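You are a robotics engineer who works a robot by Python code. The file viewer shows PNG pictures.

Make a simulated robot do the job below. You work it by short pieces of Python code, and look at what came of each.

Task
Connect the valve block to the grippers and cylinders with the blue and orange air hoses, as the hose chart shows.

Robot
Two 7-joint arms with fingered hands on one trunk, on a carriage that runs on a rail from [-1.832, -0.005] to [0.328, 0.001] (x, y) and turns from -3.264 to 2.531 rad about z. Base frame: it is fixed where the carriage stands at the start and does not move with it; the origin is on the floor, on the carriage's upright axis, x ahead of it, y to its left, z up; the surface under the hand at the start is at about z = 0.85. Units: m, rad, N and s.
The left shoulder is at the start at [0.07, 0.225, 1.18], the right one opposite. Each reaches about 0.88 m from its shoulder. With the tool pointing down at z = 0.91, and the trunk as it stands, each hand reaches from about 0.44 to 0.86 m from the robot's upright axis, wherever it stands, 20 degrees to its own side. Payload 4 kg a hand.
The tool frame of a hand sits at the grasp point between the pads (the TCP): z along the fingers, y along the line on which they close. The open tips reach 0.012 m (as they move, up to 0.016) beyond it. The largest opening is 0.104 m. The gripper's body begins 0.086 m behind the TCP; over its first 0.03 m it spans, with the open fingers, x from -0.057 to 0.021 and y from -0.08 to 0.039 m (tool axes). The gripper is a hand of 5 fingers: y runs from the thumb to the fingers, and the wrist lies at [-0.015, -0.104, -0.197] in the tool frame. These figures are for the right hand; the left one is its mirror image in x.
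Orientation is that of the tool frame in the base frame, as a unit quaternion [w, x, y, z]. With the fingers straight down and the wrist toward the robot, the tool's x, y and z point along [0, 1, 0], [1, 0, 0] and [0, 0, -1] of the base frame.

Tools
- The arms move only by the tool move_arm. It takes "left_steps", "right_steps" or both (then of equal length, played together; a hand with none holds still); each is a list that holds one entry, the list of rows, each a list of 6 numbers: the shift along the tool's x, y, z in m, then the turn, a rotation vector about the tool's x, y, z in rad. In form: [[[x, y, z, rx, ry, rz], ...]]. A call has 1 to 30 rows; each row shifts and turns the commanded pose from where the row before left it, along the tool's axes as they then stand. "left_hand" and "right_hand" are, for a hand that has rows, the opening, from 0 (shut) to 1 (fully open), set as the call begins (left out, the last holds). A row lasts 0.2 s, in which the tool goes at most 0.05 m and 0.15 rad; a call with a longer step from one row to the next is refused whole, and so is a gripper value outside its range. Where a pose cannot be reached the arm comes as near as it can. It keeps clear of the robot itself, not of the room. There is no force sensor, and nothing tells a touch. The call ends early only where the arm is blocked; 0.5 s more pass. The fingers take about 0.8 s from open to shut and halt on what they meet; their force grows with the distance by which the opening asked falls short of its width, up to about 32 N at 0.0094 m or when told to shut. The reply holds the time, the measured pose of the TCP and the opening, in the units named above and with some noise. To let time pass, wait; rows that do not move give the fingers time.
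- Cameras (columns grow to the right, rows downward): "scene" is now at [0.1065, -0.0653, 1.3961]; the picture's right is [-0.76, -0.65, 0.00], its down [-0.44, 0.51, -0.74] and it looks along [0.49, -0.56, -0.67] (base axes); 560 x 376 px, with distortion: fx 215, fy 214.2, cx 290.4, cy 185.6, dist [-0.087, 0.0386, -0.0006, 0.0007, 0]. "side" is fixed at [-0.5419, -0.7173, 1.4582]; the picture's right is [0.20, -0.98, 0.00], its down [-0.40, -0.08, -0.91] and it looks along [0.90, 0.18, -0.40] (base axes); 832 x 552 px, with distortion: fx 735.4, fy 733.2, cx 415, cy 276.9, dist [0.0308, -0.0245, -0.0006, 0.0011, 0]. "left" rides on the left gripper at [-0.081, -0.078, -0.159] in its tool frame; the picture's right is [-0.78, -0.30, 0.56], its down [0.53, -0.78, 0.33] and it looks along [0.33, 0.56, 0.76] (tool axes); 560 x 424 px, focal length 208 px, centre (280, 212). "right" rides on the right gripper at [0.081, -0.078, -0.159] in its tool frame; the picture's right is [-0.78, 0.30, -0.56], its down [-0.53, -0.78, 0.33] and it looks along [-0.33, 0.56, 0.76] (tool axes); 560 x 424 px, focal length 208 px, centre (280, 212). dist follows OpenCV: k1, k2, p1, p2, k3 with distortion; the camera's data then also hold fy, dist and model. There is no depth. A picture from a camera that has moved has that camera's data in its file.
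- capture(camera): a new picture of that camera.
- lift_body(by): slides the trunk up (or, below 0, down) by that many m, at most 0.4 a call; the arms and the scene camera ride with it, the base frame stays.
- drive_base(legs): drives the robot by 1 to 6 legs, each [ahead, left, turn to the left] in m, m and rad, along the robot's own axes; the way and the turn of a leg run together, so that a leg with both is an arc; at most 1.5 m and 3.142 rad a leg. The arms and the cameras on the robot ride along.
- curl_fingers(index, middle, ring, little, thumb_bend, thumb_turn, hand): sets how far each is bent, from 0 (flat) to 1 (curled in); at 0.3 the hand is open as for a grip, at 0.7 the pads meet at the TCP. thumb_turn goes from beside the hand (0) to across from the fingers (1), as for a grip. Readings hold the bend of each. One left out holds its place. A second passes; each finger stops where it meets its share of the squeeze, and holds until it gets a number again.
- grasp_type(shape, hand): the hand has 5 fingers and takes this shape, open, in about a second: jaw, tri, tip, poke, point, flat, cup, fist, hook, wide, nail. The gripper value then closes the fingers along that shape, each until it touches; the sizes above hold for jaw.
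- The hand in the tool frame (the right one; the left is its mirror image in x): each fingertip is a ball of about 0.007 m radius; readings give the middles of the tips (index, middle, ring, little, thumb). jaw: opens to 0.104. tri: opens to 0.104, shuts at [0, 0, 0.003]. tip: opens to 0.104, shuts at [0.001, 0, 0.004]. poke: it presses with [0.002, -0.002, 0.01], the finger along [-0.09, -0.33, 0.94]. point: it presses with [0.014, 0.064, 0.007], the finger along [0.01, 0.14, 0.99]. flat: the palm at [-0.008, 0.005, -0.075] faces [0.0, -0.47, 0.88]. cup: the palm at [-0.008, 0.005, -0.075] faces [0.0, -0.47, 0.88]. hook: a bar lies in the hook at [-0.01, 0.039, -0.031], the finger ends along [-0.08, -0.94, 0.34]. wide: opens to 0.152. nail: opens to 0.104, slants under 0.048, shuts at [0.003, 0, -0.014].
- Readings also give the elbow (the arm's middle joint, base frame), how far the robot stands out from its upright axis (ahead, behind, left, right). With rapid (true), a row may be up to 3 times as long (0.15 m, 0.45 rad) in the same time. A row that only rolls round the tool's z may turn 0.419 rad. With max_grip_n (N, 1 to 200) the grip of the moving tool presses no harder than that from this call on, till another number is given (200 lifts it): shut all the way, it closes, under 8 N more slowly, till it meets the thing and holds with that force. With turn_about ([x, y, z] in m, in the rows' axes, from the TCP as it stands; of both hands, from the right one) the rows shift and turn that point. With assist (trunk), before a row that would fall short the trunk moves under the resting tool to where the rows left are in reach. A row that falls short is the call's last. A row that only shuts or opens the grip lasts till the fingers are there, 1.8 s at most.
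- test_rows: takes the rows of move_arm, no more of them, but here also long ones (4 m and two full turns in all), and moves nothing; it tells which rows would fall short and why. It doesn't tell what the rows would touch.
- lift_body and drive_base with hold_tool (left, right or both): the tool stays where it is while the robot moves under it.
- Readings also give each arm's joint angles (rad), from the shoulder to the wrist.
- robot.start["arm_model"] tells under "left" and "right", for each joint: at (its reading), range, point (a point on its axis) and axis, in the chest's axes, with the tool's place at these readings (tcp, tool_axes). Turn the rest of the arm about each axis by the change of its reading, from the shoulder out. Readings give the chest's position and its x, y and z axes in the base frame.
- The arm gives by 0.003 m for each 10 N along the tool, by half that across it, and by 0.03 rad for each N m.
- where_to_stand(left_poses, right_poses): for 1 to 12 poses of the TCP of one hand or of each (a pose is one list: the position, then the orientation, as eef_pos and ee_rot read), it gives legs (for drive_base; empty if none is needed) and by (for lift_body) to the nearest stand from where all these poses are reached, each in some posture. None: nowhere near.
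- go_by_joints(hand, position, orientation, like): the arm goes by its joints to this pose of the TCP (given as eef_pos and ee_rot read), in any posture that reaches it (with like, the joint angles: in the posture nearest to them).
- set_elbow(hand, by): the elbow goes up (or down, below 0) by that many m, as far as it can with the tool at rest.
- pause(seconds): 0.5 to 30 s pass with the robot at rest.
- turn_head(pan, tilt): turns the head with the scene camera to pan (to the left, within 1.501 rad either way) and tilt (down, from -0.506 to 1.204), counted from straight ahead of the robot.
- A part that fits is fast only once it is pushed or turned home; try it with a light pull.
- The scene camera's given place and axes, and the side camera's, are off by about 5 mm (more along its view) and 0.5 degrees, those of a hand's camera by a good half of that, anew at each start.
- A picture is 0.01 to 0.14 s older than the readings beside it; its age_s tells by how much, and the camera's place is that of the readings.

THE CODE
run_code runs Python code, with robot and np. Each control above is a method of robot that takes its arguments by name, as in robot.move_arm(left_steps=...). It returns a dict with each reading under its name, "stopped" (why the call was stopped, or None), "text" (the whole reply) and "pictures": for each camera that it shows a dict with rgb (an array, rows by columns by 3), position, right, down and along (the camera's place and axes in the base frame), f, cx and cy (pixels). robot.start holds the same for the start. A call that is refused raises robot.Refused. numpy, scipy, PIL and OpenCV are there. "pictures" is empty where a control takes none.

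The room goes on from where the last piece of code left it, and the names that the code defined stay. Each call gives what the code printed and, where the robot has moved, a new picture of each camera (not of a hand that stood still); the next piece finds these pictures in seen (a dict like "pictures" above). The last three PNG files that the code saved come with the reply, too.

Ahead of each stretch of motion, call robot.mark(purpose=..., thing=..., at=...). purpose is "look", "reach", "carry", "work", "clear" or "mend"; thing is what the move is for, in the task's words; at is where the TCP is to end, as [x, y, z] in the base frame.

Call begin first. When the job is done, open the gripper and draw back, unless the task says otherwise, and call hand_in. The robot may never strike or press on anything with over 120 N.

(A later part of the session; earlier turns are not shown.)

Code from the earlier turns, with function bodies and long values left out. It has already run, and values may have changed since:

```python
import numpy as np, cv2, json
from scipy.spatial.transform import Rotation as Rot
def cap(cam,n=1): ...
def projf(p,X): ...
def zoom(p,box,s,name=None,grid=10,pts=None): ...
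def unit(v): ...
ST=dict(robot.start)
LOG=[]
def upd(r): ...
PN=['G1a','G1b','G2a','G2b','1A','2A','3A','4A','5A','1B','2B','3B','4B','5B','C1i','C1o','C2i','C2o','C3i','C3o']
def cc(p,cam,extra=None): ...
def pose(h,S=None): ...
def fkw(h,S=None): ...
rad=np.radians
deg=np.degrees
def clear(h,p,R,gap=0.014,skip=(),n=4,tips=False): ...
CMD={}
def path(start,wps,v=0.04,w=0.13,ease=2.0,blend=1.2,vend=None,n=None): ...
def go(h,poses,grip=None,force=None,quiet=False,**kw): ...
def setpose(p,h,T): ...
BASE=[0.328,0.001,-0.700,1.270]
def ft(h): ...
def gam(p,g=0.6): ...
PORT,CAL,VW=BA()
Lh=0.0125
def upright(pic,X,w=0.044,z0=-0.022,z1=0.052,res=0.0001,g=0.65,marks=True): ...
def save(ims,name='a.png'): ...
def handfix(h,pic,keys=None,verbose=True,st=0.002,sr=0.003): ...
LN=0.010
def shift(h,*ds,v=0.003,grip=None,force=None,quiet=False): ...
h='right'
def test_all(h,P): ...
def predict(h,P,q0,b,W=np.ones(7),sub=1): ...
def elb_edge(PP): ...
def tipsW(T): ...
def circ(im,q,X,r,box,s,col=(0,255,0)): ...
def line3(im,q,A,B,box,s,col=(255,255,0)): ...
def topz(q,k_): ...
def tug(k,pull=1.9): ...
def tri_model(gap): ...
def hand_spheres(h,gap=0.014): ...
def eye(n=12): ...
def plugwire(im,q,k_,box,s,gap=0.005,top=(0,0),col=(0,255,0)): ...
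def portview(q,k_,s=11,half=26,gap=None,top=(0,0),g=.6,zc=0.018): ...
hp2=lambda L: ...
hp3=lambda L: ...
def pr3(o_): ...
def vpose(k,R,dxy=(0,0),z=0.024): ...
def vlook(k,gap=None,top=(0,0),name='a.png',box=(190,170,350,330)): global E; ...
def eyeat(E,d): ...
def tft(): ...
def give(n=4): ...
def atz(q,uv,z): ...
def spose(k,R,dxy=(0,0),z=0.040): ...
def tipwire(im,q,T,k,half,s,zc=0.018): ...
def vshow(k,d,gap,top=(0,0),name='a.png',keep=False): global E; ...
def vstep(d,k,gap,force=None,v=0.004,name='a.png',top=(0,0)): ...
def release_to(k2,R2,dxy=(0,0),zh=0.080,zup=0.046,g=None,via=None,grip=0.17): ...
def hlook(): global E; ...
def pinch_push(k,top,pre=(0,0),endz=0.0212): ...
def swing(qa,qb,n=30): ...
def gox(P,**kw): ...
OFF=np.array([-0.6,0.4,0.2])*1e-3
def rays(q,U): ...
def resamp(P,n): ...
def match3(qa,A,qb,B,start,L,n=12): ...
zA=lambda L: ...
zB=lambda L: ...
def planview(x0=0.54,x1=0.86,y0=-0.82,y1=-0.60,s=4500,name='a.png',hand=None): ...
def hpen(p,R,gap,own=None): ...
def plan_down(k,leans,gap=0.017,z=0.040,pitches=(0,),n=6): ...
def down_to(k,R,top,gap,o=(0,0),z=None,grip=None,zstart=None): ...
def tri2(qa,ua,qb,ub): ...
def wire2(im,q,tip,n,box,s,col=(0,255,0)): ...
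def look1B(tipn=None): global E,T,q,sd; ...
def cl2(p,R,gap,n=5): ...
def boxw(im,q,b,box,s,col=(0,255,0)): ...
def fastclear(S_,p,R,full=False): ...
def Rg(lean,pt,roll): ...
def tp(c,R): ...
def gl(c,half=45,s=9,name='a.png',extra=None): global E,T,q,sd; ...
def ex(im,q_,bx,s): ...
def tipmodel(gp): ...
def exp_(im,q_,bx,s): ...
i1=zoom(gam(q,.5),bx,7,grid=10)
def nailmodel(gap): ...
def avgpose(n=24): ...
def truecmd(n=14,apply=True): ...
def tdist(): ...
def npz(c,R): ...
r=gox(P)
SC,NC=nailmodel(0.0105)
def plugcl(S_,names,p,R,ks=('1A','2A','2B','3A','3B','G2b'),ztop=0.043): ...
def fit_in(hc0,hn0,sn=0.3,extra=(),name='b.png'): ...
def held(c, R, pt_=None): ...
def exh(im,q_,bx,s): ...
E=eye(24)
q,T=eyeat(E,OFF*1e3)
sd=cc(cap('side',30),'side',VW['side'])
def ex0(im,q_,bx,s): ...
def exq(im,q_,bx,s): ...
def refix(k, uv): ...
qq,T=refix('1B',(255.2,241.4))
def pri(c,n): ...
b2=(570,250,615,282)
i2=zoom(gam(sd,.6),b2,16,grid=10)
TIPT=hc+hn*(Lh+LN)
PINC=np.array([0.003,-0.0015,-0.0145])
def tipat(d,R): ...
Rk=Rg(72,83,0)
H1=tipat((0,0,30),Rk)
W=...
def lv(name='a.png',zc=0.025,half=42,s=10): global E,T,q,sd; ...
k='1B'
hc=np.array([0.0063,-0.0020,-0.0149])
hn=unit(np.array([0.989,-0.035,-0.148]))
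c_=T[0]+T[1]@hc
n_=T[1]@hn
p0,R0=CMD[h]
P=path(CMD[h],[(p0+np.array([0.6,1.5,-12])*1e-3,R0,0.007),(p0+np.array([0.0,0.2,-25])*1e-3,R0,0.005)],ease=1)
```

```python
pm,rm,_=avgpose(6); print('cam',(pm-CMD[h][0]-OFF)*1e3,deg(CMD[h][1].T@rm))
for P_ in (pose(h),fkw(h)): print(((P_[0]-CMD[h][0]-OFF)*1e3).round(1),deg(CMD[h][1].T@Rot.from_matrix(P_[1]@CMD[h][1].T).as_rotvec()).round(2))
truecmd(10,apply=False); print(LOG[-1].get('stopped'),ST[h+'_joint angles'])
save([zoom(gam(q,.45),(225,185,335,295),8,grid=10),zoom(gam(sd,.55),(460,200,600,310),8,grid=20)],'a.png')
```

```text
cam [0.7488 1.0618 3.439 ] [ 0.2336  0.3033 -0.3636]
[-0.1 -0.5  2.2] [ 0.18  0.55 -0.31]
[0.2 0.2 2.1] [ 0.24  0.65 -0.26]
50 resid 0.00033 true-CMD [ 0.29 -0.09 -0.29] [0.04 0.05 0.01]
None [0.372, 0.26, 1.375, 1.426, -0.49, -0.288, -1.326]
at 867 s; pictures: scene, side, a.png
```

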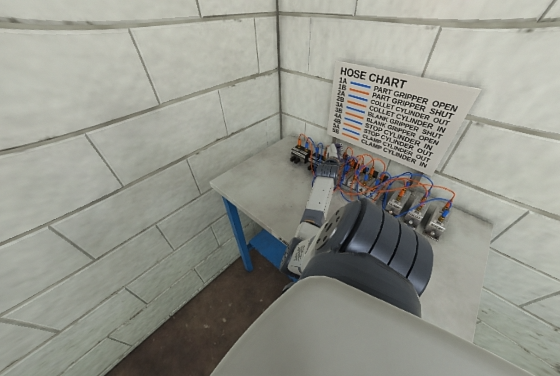

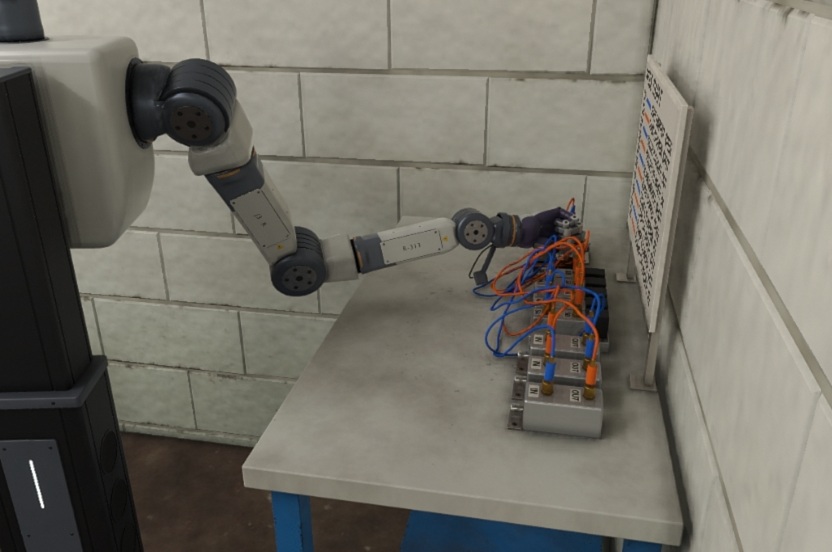

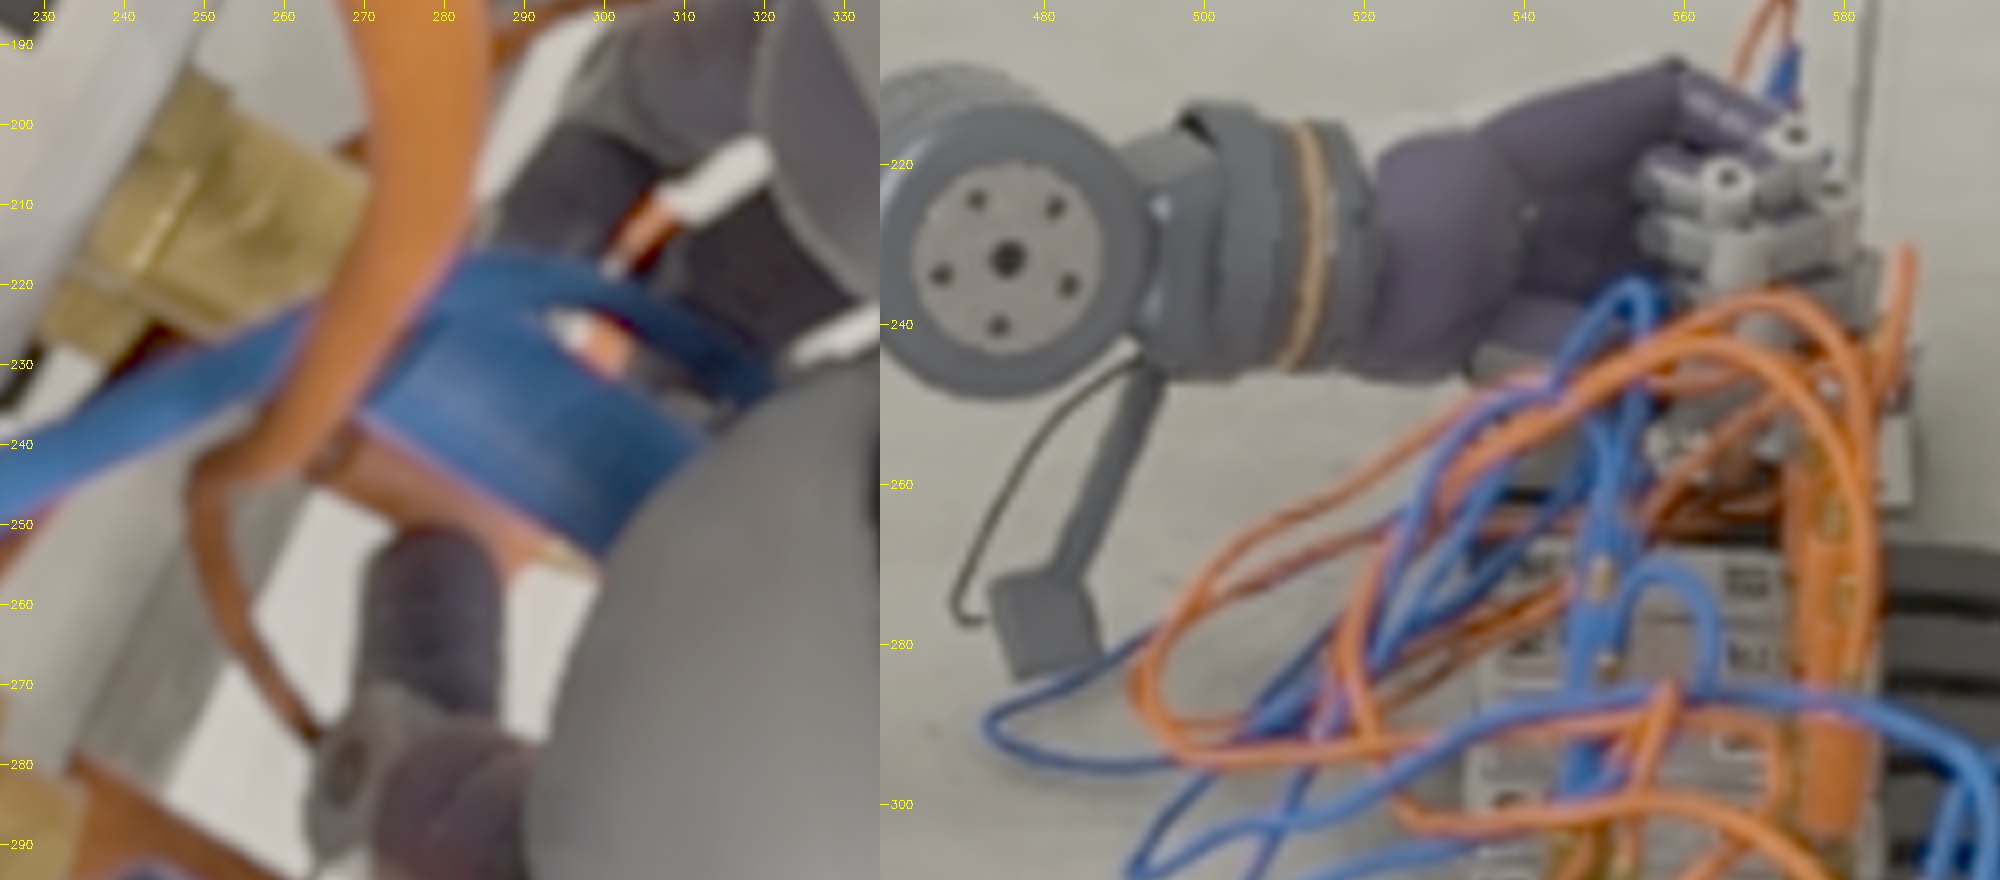

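```python
shift(h,(0,0,-4),v=0.002,quiet=True); ft(h); print(tdist()); lv()
print([deg(CMD[h][1].T@Rot.from_matrix(P_[1]@CMD[h][1].T).as_rotvec()).round(2) for P_ in (pose(h),fkw(h))])
```

```text
tips idx [  5.    8.6 -12.9] mid [ -9.1  -0.4 -57.4] thumb [  0.9 -13.  -14.6] bend [0.75, 1.0, 1.0, 1.0, 0.5, 1.0]
22.1
handfix [ 0.9 -0.5  0.7] [-0.01  0.04 -0.06] [('G1b', [-0.0, 0.2]), ('G2b', [-0.5, -0.7]), ('1B', [0.5, 0.3])]
 fix [ 1.5 -0.4  2.1] give [1.1 0.2 2.7] tip-port [0.8 0.  3. ]
[array([ 0.07,  0.44, -0.3 ]), array([ 0.11,  0.43, -0.28])]
at 868 s; pictures: scene, right, side, a.png
```

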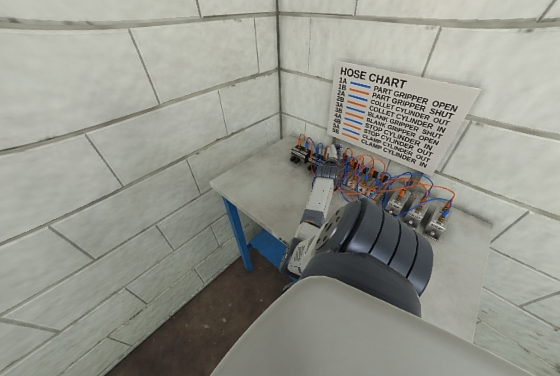

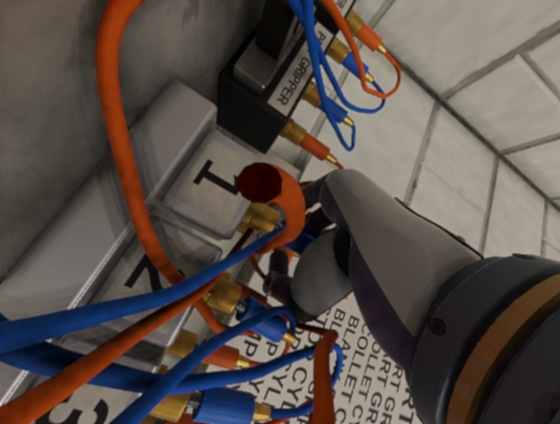

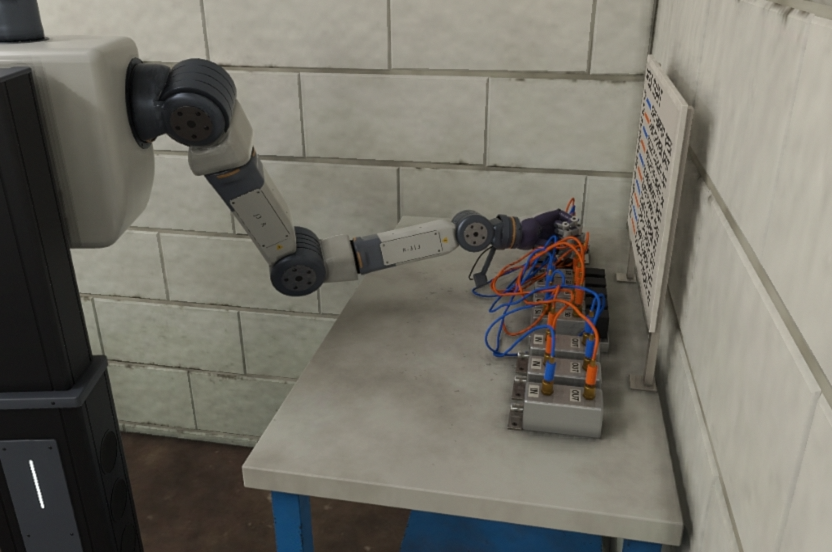

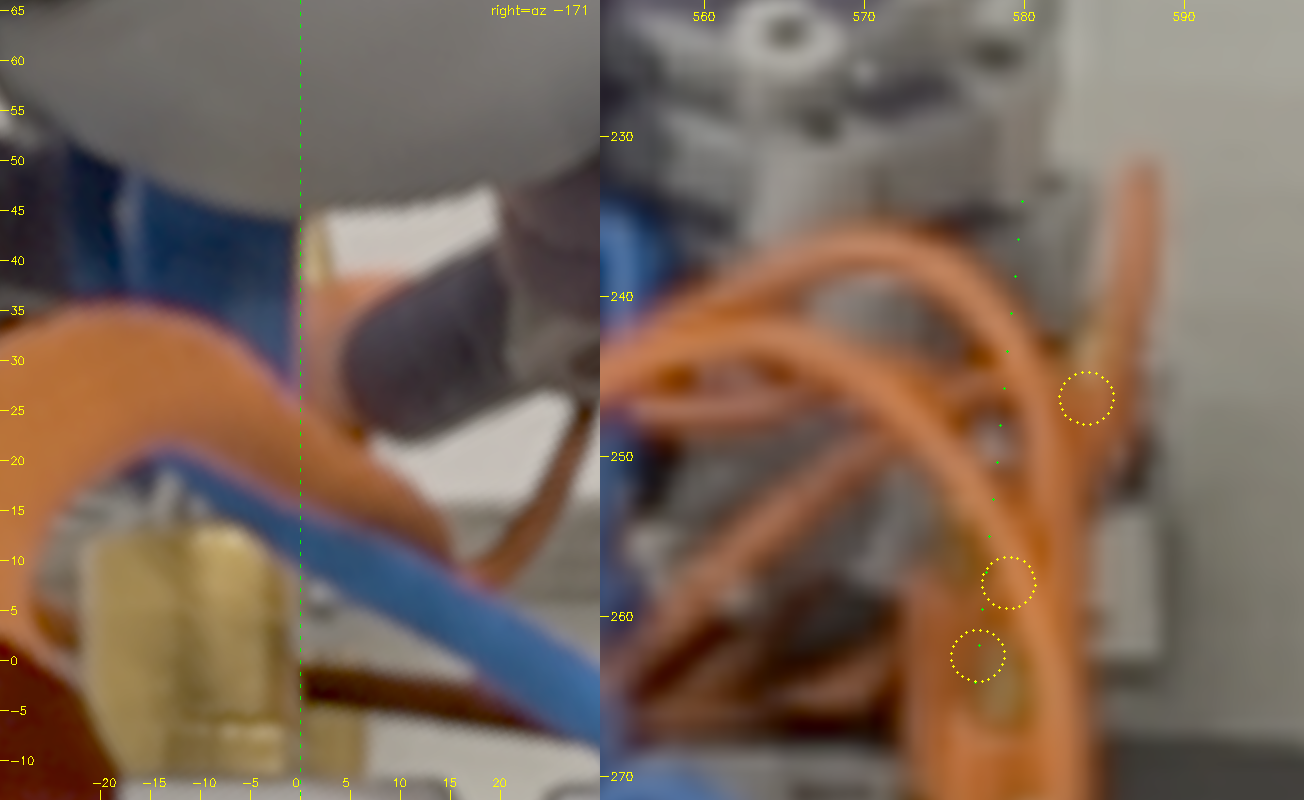

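```python
shift(h,(1.5,-0.6,-2.0),(1.5,-0.3,-6.8),v=0.002,quiet=True); ft(h); print(tdist()); lv()
print([deg(CMD[h][1].T@Rot.from_matrix(P_[1]@CMD[h][1].T).as_rotvec()).round(2) for P_ in (pose(h),fkw(h))])
```

```text
tips idx [  5.2   7.5 -14. ] mid [ -9.1  -0.4 -57.4] thumb [  2.4 -11.  -16.7] bend [0.75, 1.0, 1.0, 1.0, 0.5, 1.0]
18.9
handfix [-0.2 -0.1  0.8] [ 0.   -0.02 -0.  ] [('G1b', [0.0, 0.0])]
 fix [0.6 0.2 2.8] give [1.6 0.6 4.1] tip-port [ 1.4  0.3 -3. ]
[array([ 0.17,  0.46, -0.18]), array([ 0.1 ,  0.54, -0.06])]
at 874 s; pictures: scene, right, side, a.png
```

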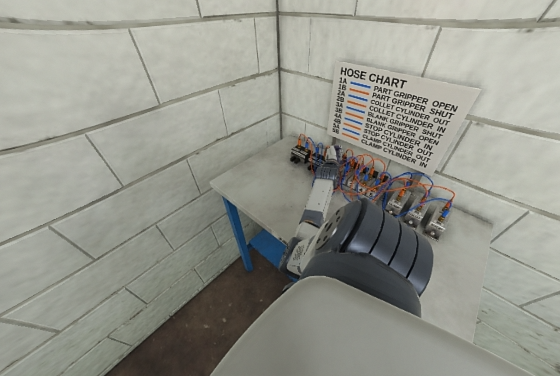

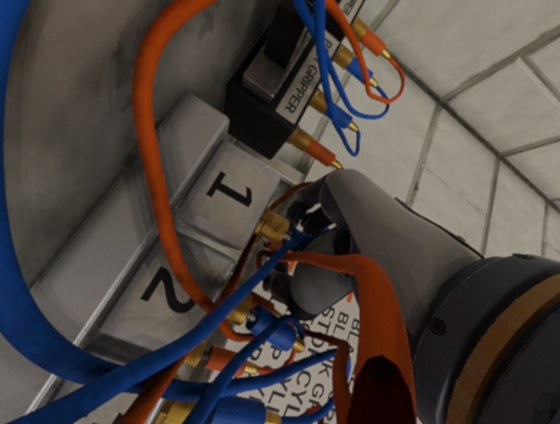

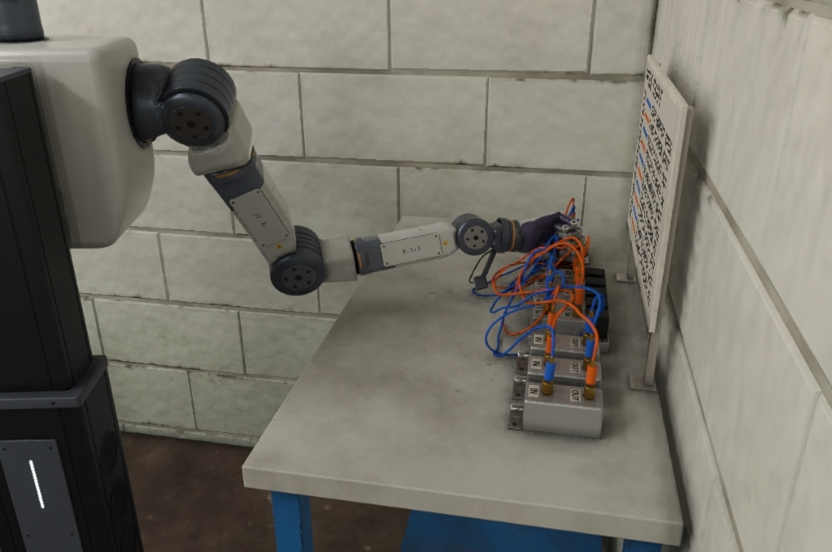

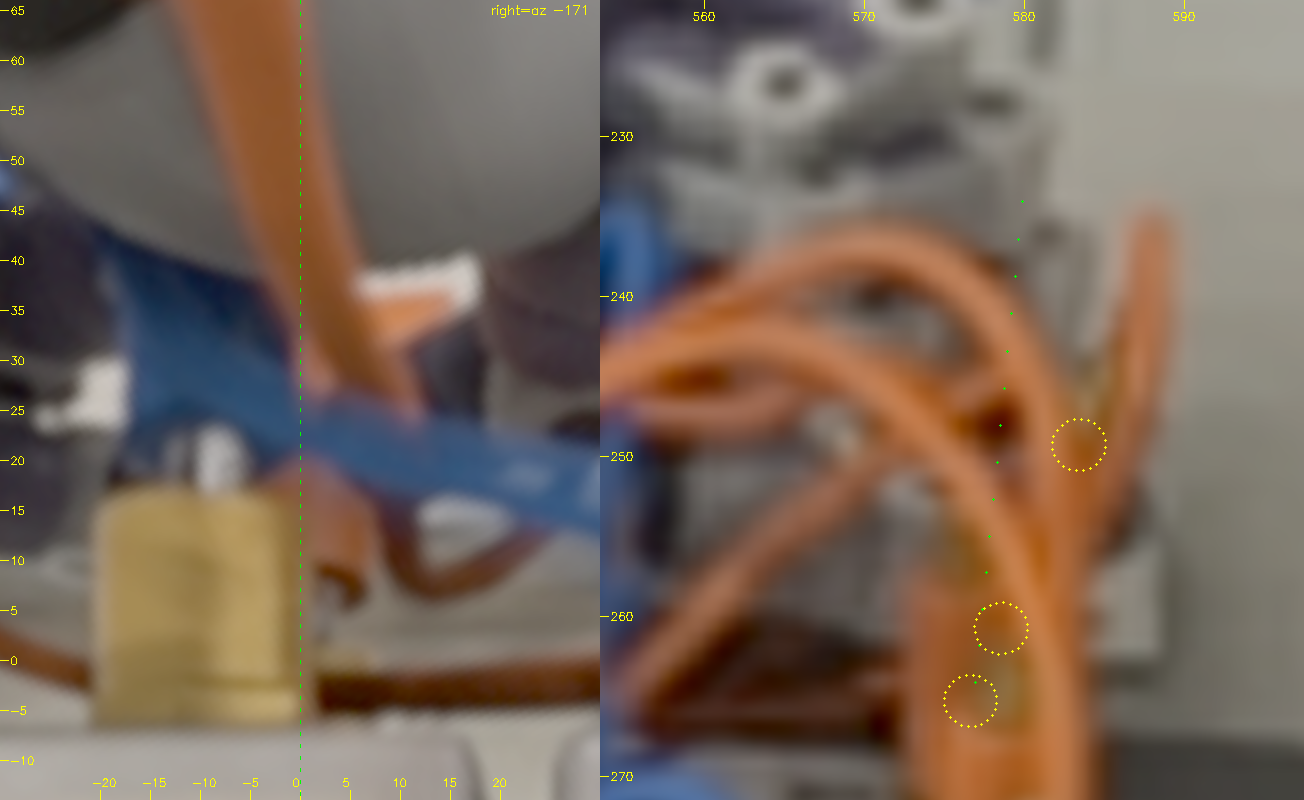

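```python
r=robot.capture(camera=h); print(r['t'],r.get(h+'_fingertips'),r.get(h+'_finger_gap'))
E=eye(20); T=(CMD[h][0]+OFF+np.array([0.8,0.3,3.2])*1e-3,CMD[h][1]); q=cc(setpose(E['pc'],h,T),h); sd=cc(cap('side',40),'side',VW['side'])
i1=upright(q,PORT[k],w=0.036,z0=-0.008,z1=0.040,res=0.00005,g=0.4); b2=(568,228,596,268); i2=zoom(gam(sd,.7),b2,24,grid=10); line3(i2,sd,PORT[k],PORT[k]+[0,0,0.06],b2,24,(0,255,0))
for tl in (15,25): line3(i2,sd,PORT[k]-[0,0,0.002],PORT[k]-[0,0,0.002]+0.045*np.array([0,-np.sin(rad(tl)),np.cos(rad(tl))]),b2,24,(255,255,0))
save([i1,i2],'a.png'); print(q['position']-PORT[k], ST['t'])
```

```text
Traceback (most recent call last):
  File "code504", line 1, in <module>
    r=robot.capture(camera=h); print(r['t'],r.get(h+'_fingertips'),r.get(h+'_finger_gap'))
                                     ~^^^^^
KeyError: 't'
at 874 s; pictures: none, as the robot has not moved
```

```python
print(r['text'][:300]); print(LOG[-1]['t'],LOG[-2]['t'])
E=eye(20); T=(CMD[h][0]+OFF+np.array([0.8,0.3,3.2])*1e-3,CMD[h][1]); q=cc(setpose(E['pc'],h,T),h); sd=cc(cap('side',40),'side',VW['side'])
i1=upright(q,PORT[k],w=0.036,z0=-0.008,z1=0.040,res=0.00005,g=0.4); b2=(568,228,596,268); i2=zoom(gam(sd,.7),b2,24,grid=10); line3(i2,sd,PORT[k],PORT[k]+[0,0,0.06],b2,24,(0,255,0))
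for tl in (15,25): line3(i2,sd,PORT[k]-[0,0,0.002],PORT[k]-[0,0,0.002]+0.045*np.array([0,-np.sin(rad(tl)),np.cos(rad(tl))]),b2,24,(255,255,0))
save([i1,i2],'a.png'); print(q['position']-PORT[k]); print(robot.test_rows(right_steps=[[[0,0,0,0,0,0]]])['text'])
```

```text
taken
869.0 867.5
[-0.0247  0.1588 -0.0333]
every row is in reach
right fingertips at the last pose, as now bent (base frame): [[0.768, -0.775, 0.936], [0.772, -0.732, 0.955], [0.771, -0.725, 0.972], [0.77, -0.722, 0.984], [0.75, -0.767, 0.939]]
at 874 s; pictures: scene, side, a.png
```

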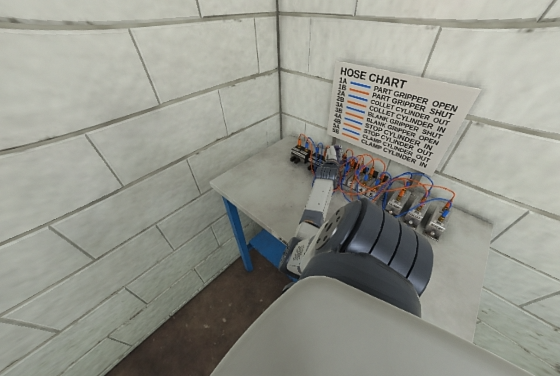

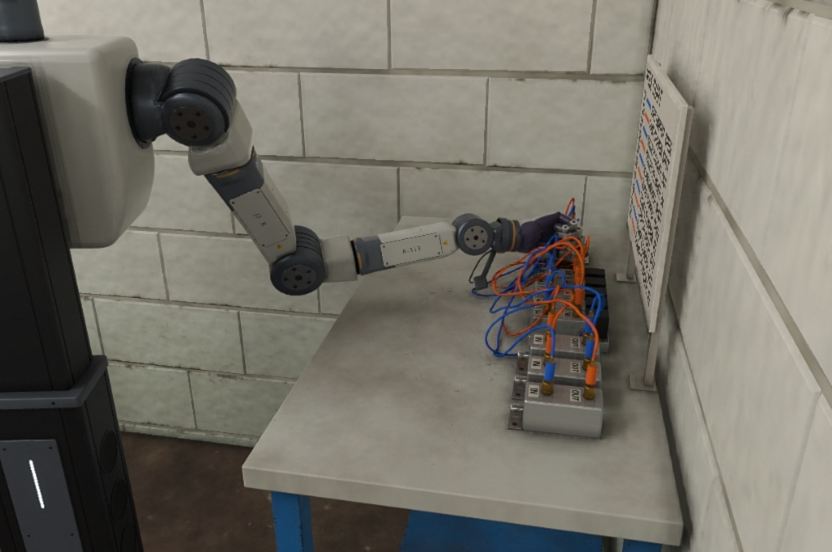

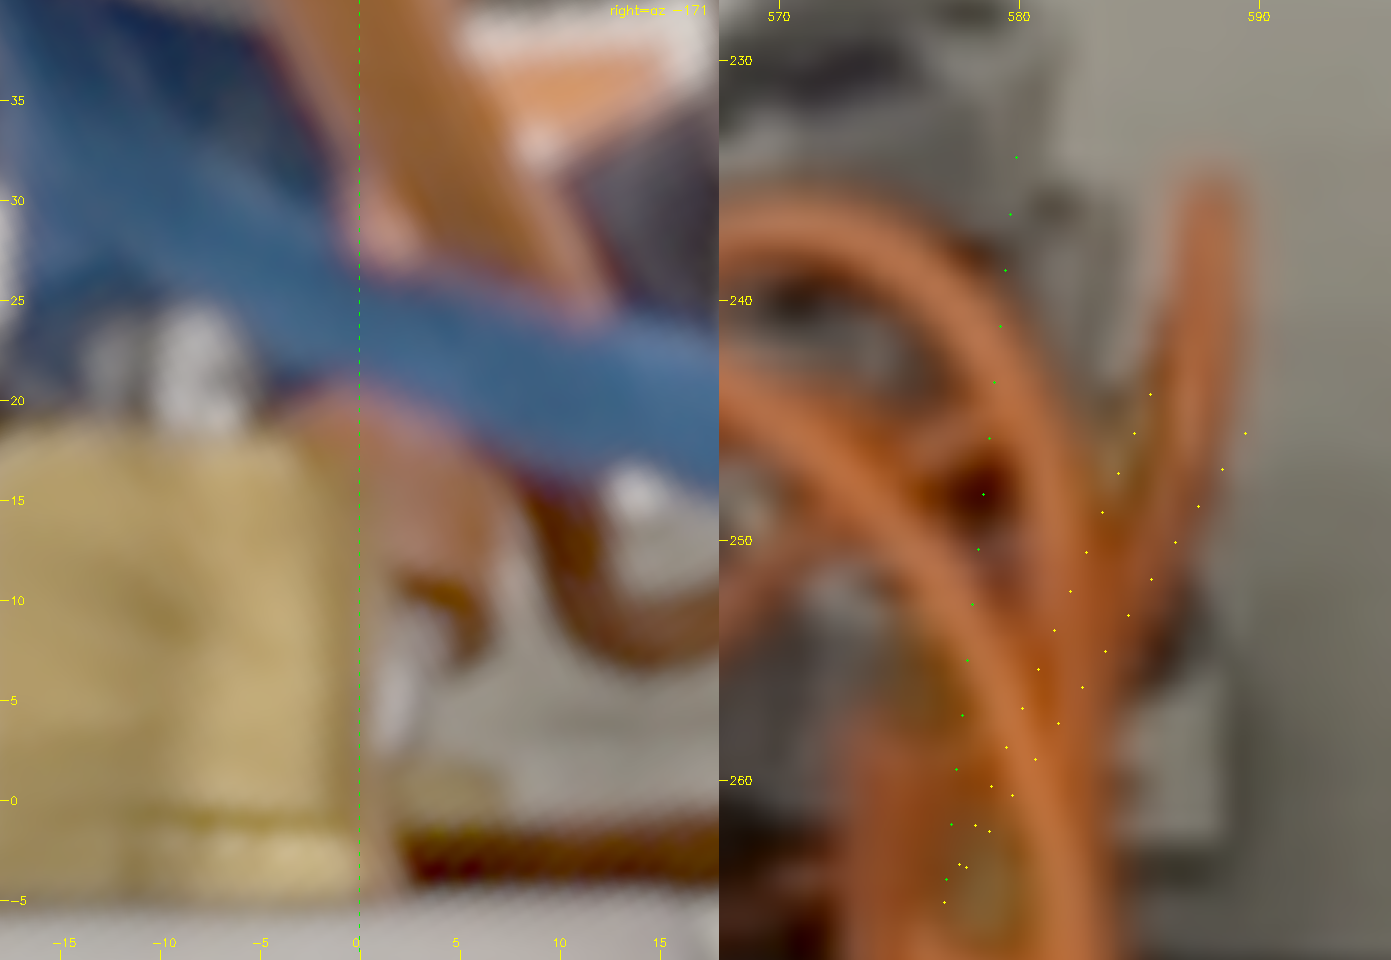

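```python
upd(robot.pause(seconds=0.5)); ft(h); print(tdist(),ST[h+'_finger_gap'],give(0)[0].round(1))
print([(l['t'],l.get(h+'_finger_gap')) for l in LOG[-8:]])
print(((tipsW((CMD[h][0]+OFF+give(0)[0]*1e-3,CMD[h][1]))-PORT[k])*1e3).round(1))
i1=upright(q,PORT[k],w=0.080,z0=-0.008,z1=0.050,res=0.00007,g=0.35)
bx=(255,215,325,295); i2=zoom(gam(q,.35),bx,10,grid=10)
for X_ in tipsW(T): circ(i2,q,X_,0.007,bx,10,(255,255,0))
save([i1,i2],'a.png')
```

```text
tips idx [  5.2   7.5 -14. ] mid [ -9.1  -0.4 -57.4] thumb [  2.4 -11.  -16.7] bend [0.75, 1.0, 1.0, 1.0, 0.5, 1.0]
18.9 0.0048 [ 1.6 -0.4  3.1]
[(857.6, 0.0211), (859.6, 0.0082), (860.7, 0.007), (864.4, 0.0062), (866.4, 0.0062), (867.5, 0.0062), (869.0, 0.0049), (874.8, 0.0048)]
[[ 10.  -10.2  19.9]
 [ -6.8  -2.3  23. ]]
at 875 s; pictures: scene, side, a.png
```

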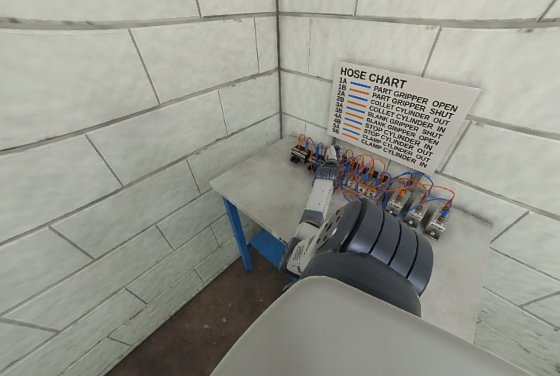

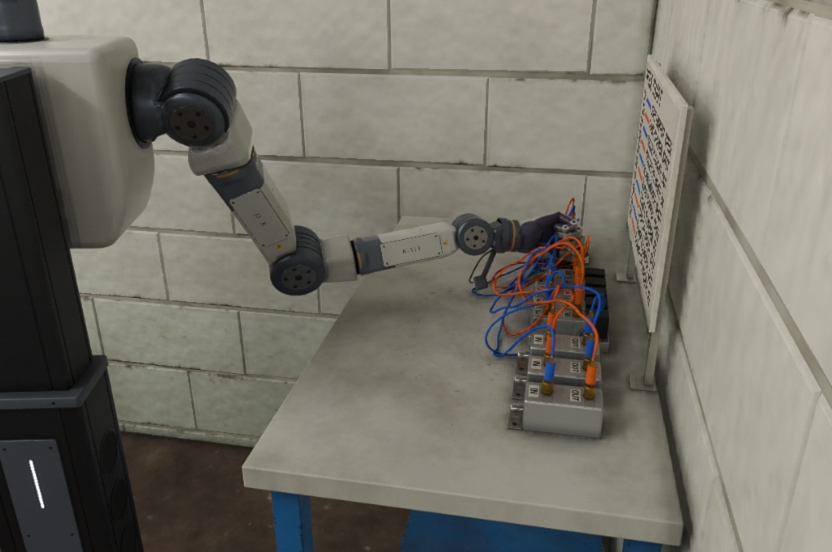

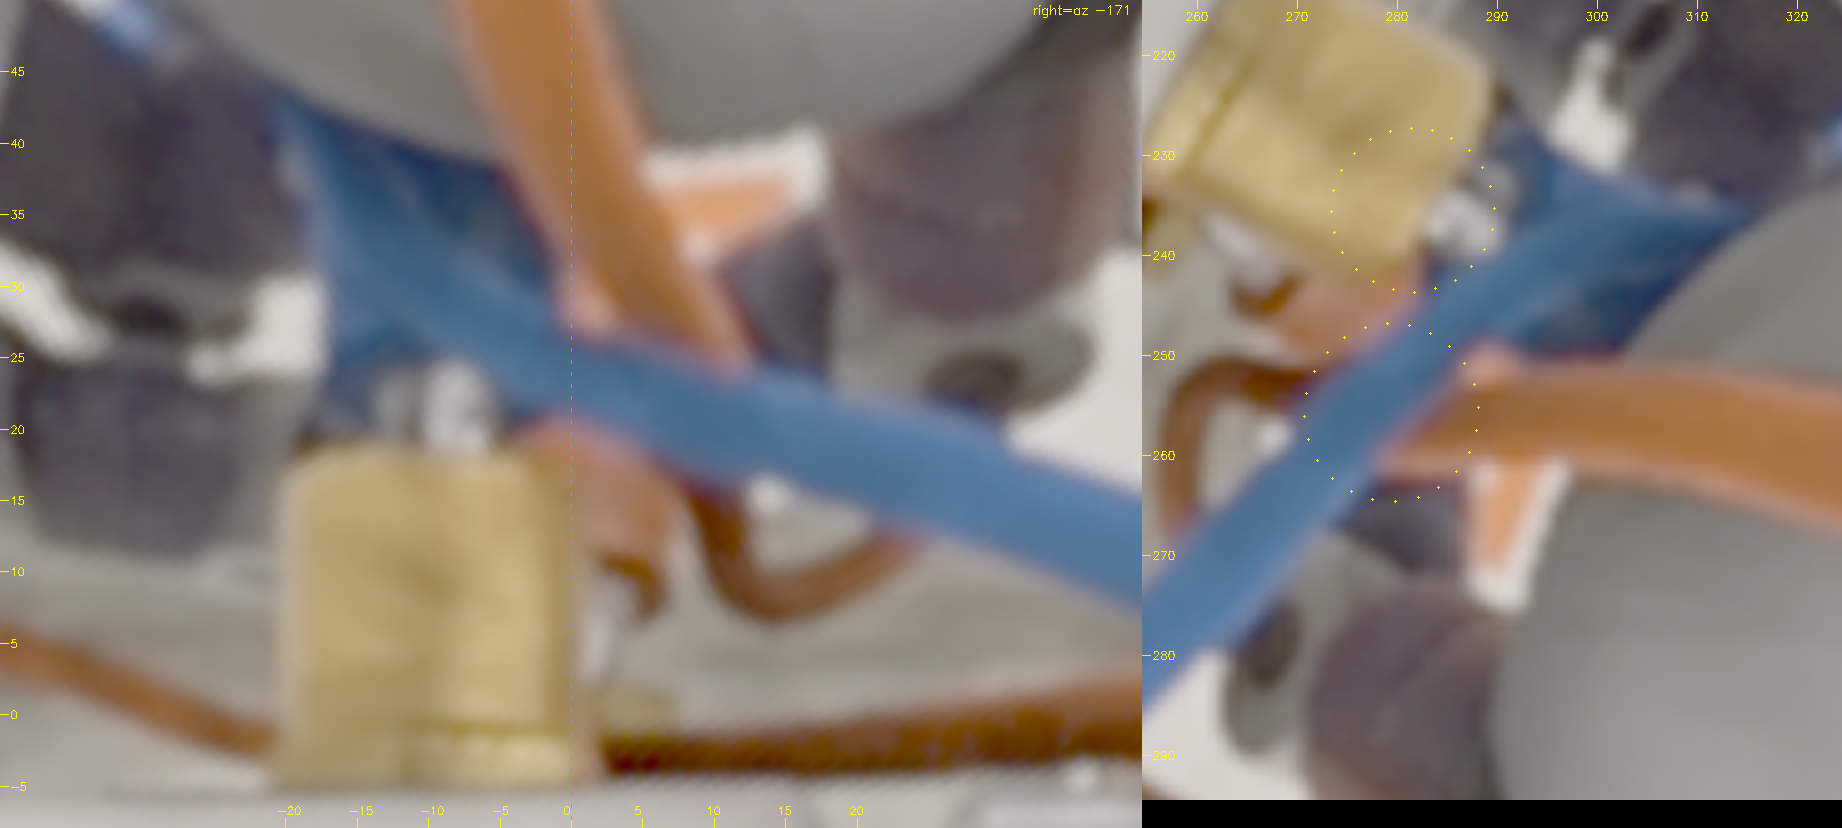

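```python
out=[]
for l in LOG:
    if l.get(h+'_shape')=='nail' and l.get(h+'_finger_gap',1)<0.012 and h+'_fingertips' in l:
        f_=np.array(l[h+'_fingertips'])*1e3; out.append((l['t'],round(l[h+'_finger_gap']*1e3,1),round(float(np.linalg.norm(f_[0]-f_[4])),1),round(float(f_[0,2]+f_[4,2])/2,1)))
print(len(out)); print([o for o in out if 330<o[0]<620][:150])
```

```text
126
[(431.9, 8.8, 23.1, -14.9), (433.0, 7.9, 22.6, -14.7), (440.7, 6.7, 21.2, -14.5), (442.7, 6.7, 21.7, -13.9), (444.3, 6.7, 21.7, -13.9), (446.0, 6.6, 21.7, -13.9), (447.5, 6.6, 21.7, -13.9), (448.6, 6.7, 21.4, -14.5), (449.8, 5.7, 22.5, -13.9), (451.0, 5.8, 22.5, -14.6), (451.9, 5.8, 21.2, -13.9), (452.3, 5.8, 21.2, -13.9), (459.8, 6.6, 22.9, -14.6), (460.9, 6.5, 22.9, -14.6), (462.8, 6.3, 22.9, -14.6), (463.7, 6.3, 22.9, -14.6), (465.1, 6.5, 23.0, -14.6), (466.1, 6.5, 21.6, -14.2), (467.2, 5.8, 22.3, -13.5), (467.9, 5.8, 22.3, -13.5), (468.9, 5.5, 22.4, -13.8), (470.2, 4.7, 22.4, -13.8), (488.3, 10.7, 24.3, -15.4), (489.4, 8.7, 22.3, -15.1), (494.8, 8.8, 22.3, -15.1), (497.1, 8.0, 22.1, -14.6), (498.5, 8.0, 22.2, -14.1), (499.8, 8.1, 22.1, -13.9), (501.3, 7.3, 21.0, -14.9), (503.2, 6.8, 21.0, -14.4), (503.5, 6.8, 21.0, -14.4), (514.5, 9.8, 23.9, -14.9), (515.6, 8.8, 23.5, -14.3), (519.2, 8.0, 23.6, -14.1), (522.7, 7.9, 24.0, -14.6), (523.9, 7.9, 23.8, -14.8), (525.2, 6.5, 22.5, -14.3), (526.1, 6.6, 22.4, -14.8), (526.4, 6.6, 22.4, -14.8), (538.5, 9.8, 24.2, -15.0), (539.6, 8.6, 23.8, -14.3), (542.5, 7.9, 23.0, -14.2), (544.9, 7.8, 24.3, -14.1), (547.5, 7.8, 23.1, -14.2), (550.0, 6.7, 21.7, -14.7), (551.5, 6.6, 21.7, -14.7), (552.8, 6.3, 22.4, -13.9), (553.8, 6.2, 20.9, -14.2), (569.1, 7.2, 22.7, -14.4), (570.2, 6.6, 21.1, -14.6), (573.9, 6.4, 21.6, -13.5), (576.8, 5.9, 22.6, -13.6), (579.4, 6.2, 22.6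, -13.6), (580.7, 6.2, 22.6, -13.6), (582.0, 5.4, 20.3, -14.1), (582.8, 5.4, 20.4, -14.6), (594.6, 10.6, 24.1, -15.6), (595.6, 8.3, 25.2, -14.6), (599.4, 7.9, 22.4, -14.4), (601.1, 8.0, 22.7, -14.3), (603.4, 7.0, 21.4, -14.9), (605.2, 7.0, 21.4, -14.9), (606.6, 7.0, 21.8, -14.2), (607.9, 7.6, 21.9, -14.6), (609.1, 7.6, 22.7, -14.3)]
at 875 s; pictures: none, as the robot has not moved
```

```python
p0,R0=CMD[h]; R1=Rg(72,84.3,0); c0=p0+R0@PINC
go(h,path(CMD[h],[(c0+np.array([0.3,1.2,-1.0])*1e-3-R0@PINC,R0,0.002),(c0+np.array([0.6,4.4,-2.2])*1e-3-R1@PINC,R1,0.002)],w=0.03,ease=0.8),quiet=True); ft(h); print(tdist(),ST[h+'_finger_gap'])
def lv2(name='a.png'):
    global E,q,T,sd
    E=eye(14); g=give(0)[0]; T=(CMD[h][0]+OFF+g*1e-3,CMD[h][1]); q=cc(setpose(E['pc'],h,T),h); sd=cc(cap('side',30),'side',VW['side'])
    i1=upright(q,PORT[k],w=0.044,z0=-0.008,z1=0.040,res=0.00006,g=0.4); b2=(566,228,596,268); i2=zoom(gam(sd,.7),b2,20,grid=10); line3(i2,sd,PORT[k],PORT[k]+[0,0,0.06],b2,20,(0,255,0))
    for tl in (7,15): line3(i2,sd,PORT[k]-[0,0,0.002],PORT[k]-[0,0,0.002]+0.045*np.array([0,-np.sin(rad(tl)),np.cos(rad(tl))]),b2,20,(255,255,0))
    save([i1,i2],name); print(' give',g.round(1),'tips',((tipsW(T)-PORT[k])*1e3).round(1).tolist(),'rot',deg(CMD[h][1].T@Rot.from_matrix(pose(h)[1]@CMD[h][1].T).as_rotvec()).round(2),'cam-table',clear(h,T[0],T[1],0.011,PN,1))
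lv2()
```

```text
tips idx [  5.2   7.5 -14. ] mid [ -9.1  -0.4 -57.4] thumb [  1.3 -10.6 -15.9] bend [0.75, 1.0, 1.0, 1.0, 0.5, 1.0]
18.6 0.0048
 give [ 1.2 -2.1  4.1] tips [[10.2, -7.5, 18.8], [-6.5, -0.5, 22.8]] rot [0.14 0.28 0.05] cam-table [(0.006, 'table', 'cam')]
at 876 s; pictures: scene, side, a.png
```

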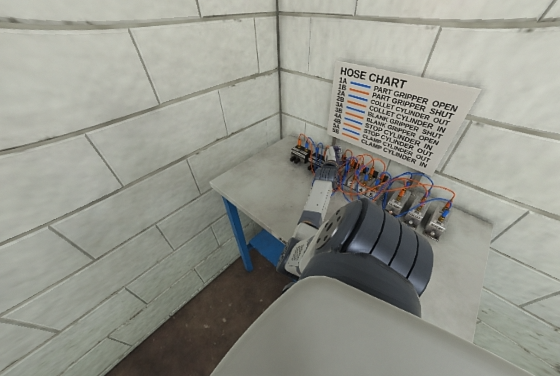

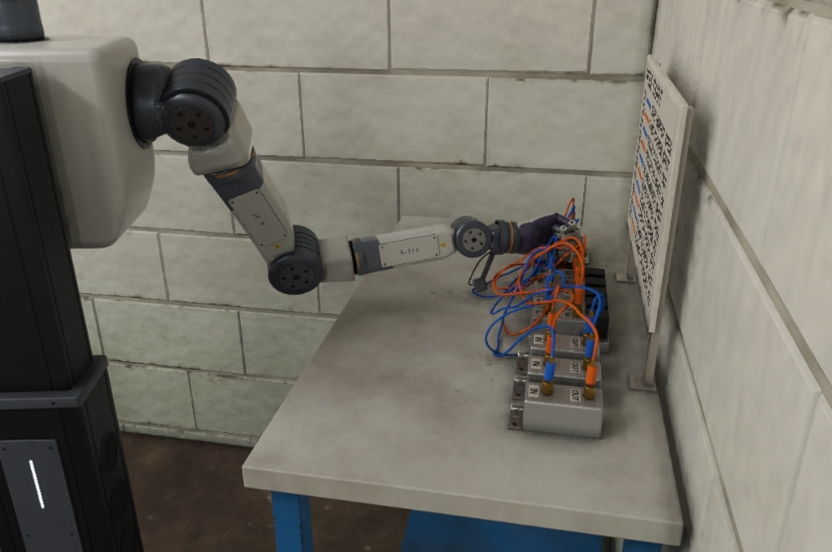

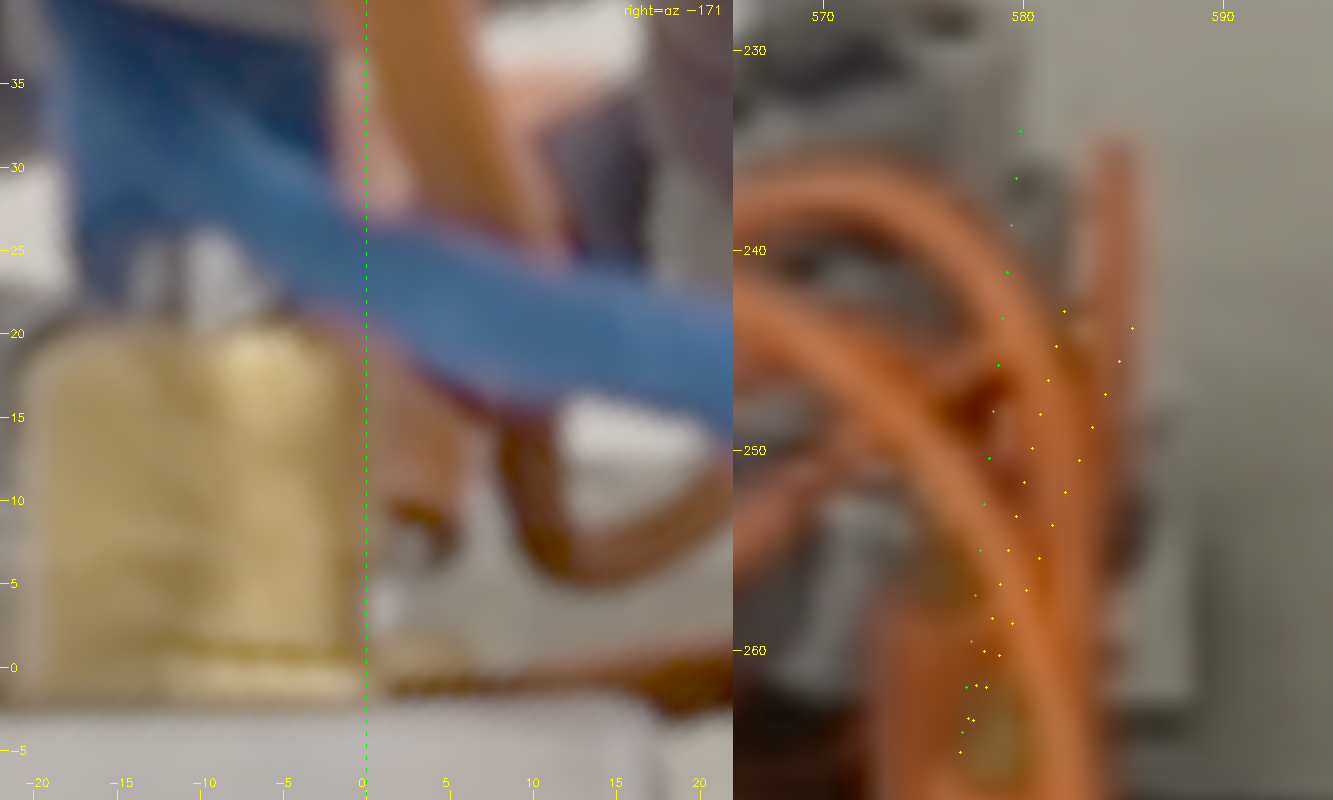

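```python
p0,R0=CMD[h]
go(h,path(CMD[h],[(p0+np.array([0.2,1.3,-1.2])*1e-3,R0,0.002),(p0+np.array([0.2,1.5,-4.0])*1e-3,R0,0.002)],ease=0.8),grip=0,force=13,quiet=True); ft(h); print(tdist(),ST[h+'_finger_gap']); lv2()
```

```text
tips idx [  4.4   8.1 -12.8] mid [ -9.2  -1.9 -57.8] thumb [  0.3 -11.2 -16.9] bend [0.75, 1.0, 1.0, 1.0, 0.5, 1.0]
20.2 0.0028
 give [ 1.5 -1.6  7.7] tips [[10.9, -6.9, 19.0], [-6.3, 2.6, 23.5]] rot [0.32 0.35 0.1 ] cam-table [(0.0055, 'table', 'cam')]
at 877 s; pictures: scene, side, a.png
```

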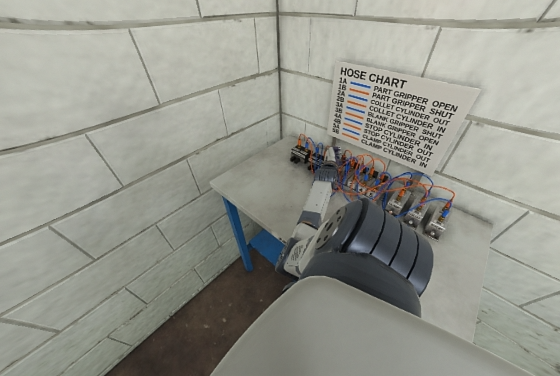

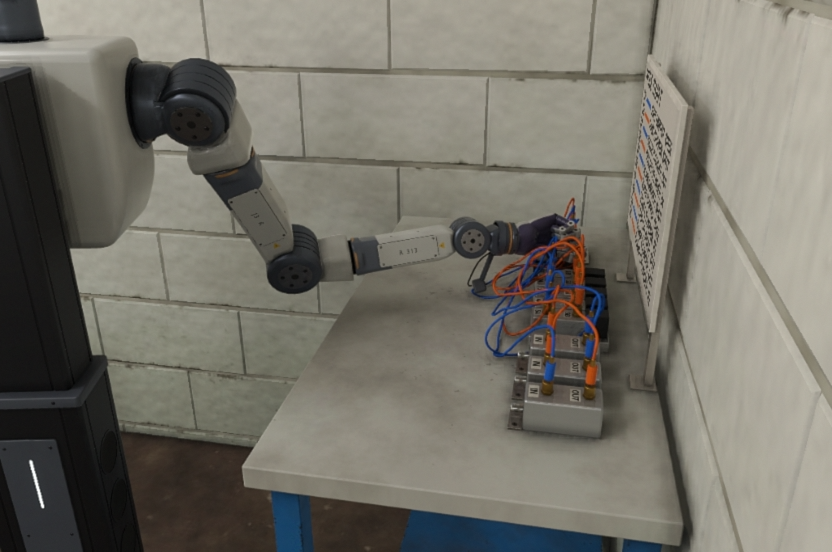

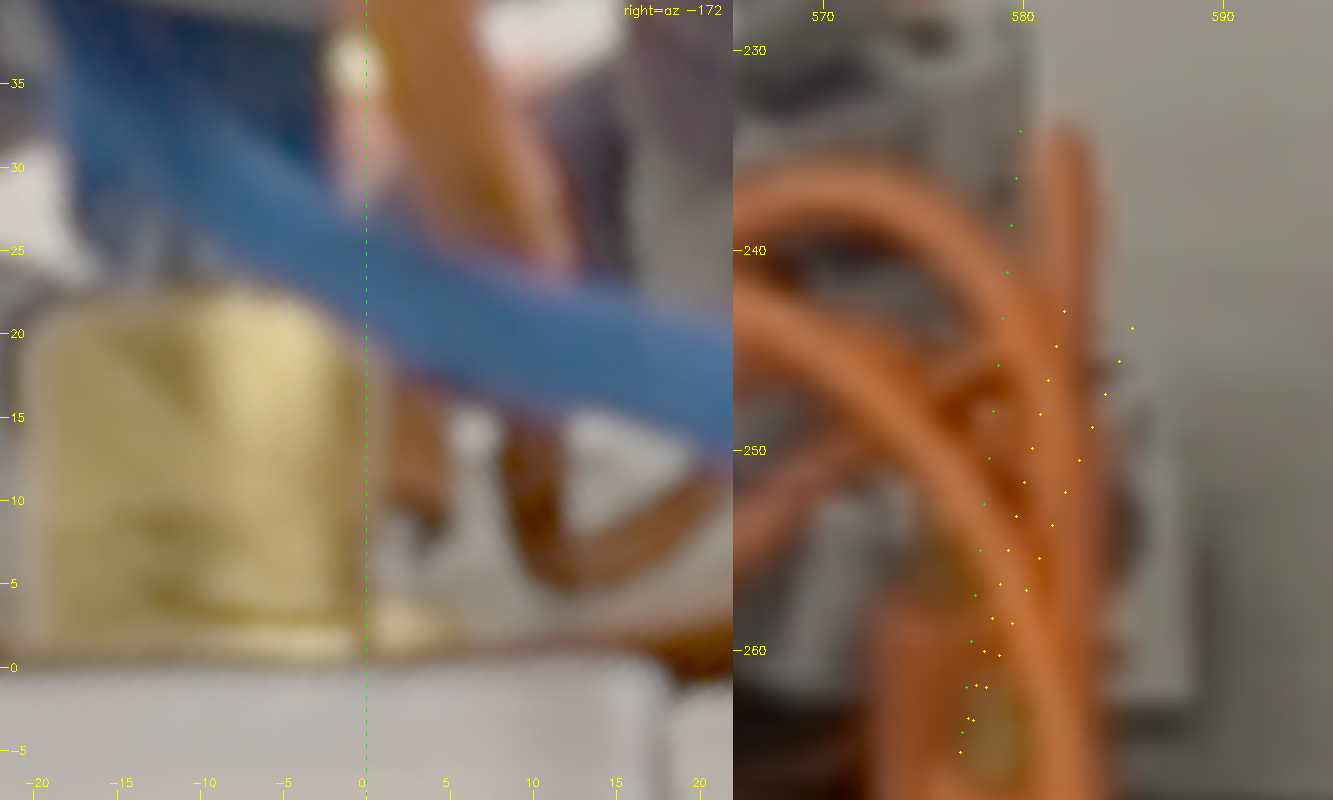

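```python
robot.mark(purpose='work',thing='1B plug: light pull to check it has caught',at=[float(x) for x in CMD[h][0]+[0,0,0.007]])
p0,R0=CMD[h]; R1=Rg(72,83.5,0); c0=p0+R0@PINC
go(h,path(CMD[h],[(c0+np.array([0,-1.0,7.0])*1e-3-R1@PINC,R1,0.0035)],w=0.03,ease=0.8),grip=0,force=10,quiet=True); ft(h); print(tdist(),ST[h+'_finger_gap']); lv2()
```

```text
tips idx [  5.1   8.1 -13.6] mid [ -7.6  -1.9 -58.1] thumb [  0.4 -10.9 -15.4] bend [0.75, 1.0, 1.0, 1.0, 0.5, 1.0]
19.7 0.0029
 give [ 1.1 -0.9  0.6] tips [[10.7, -6.3, 18.3], [-7.0, 0.7, 23.2]] rot [ 0.16  0.05 -0.04] cam-table [(0.0078, 'table', 'cam')]
at 878 s; pictures: scene, side, a.png
```

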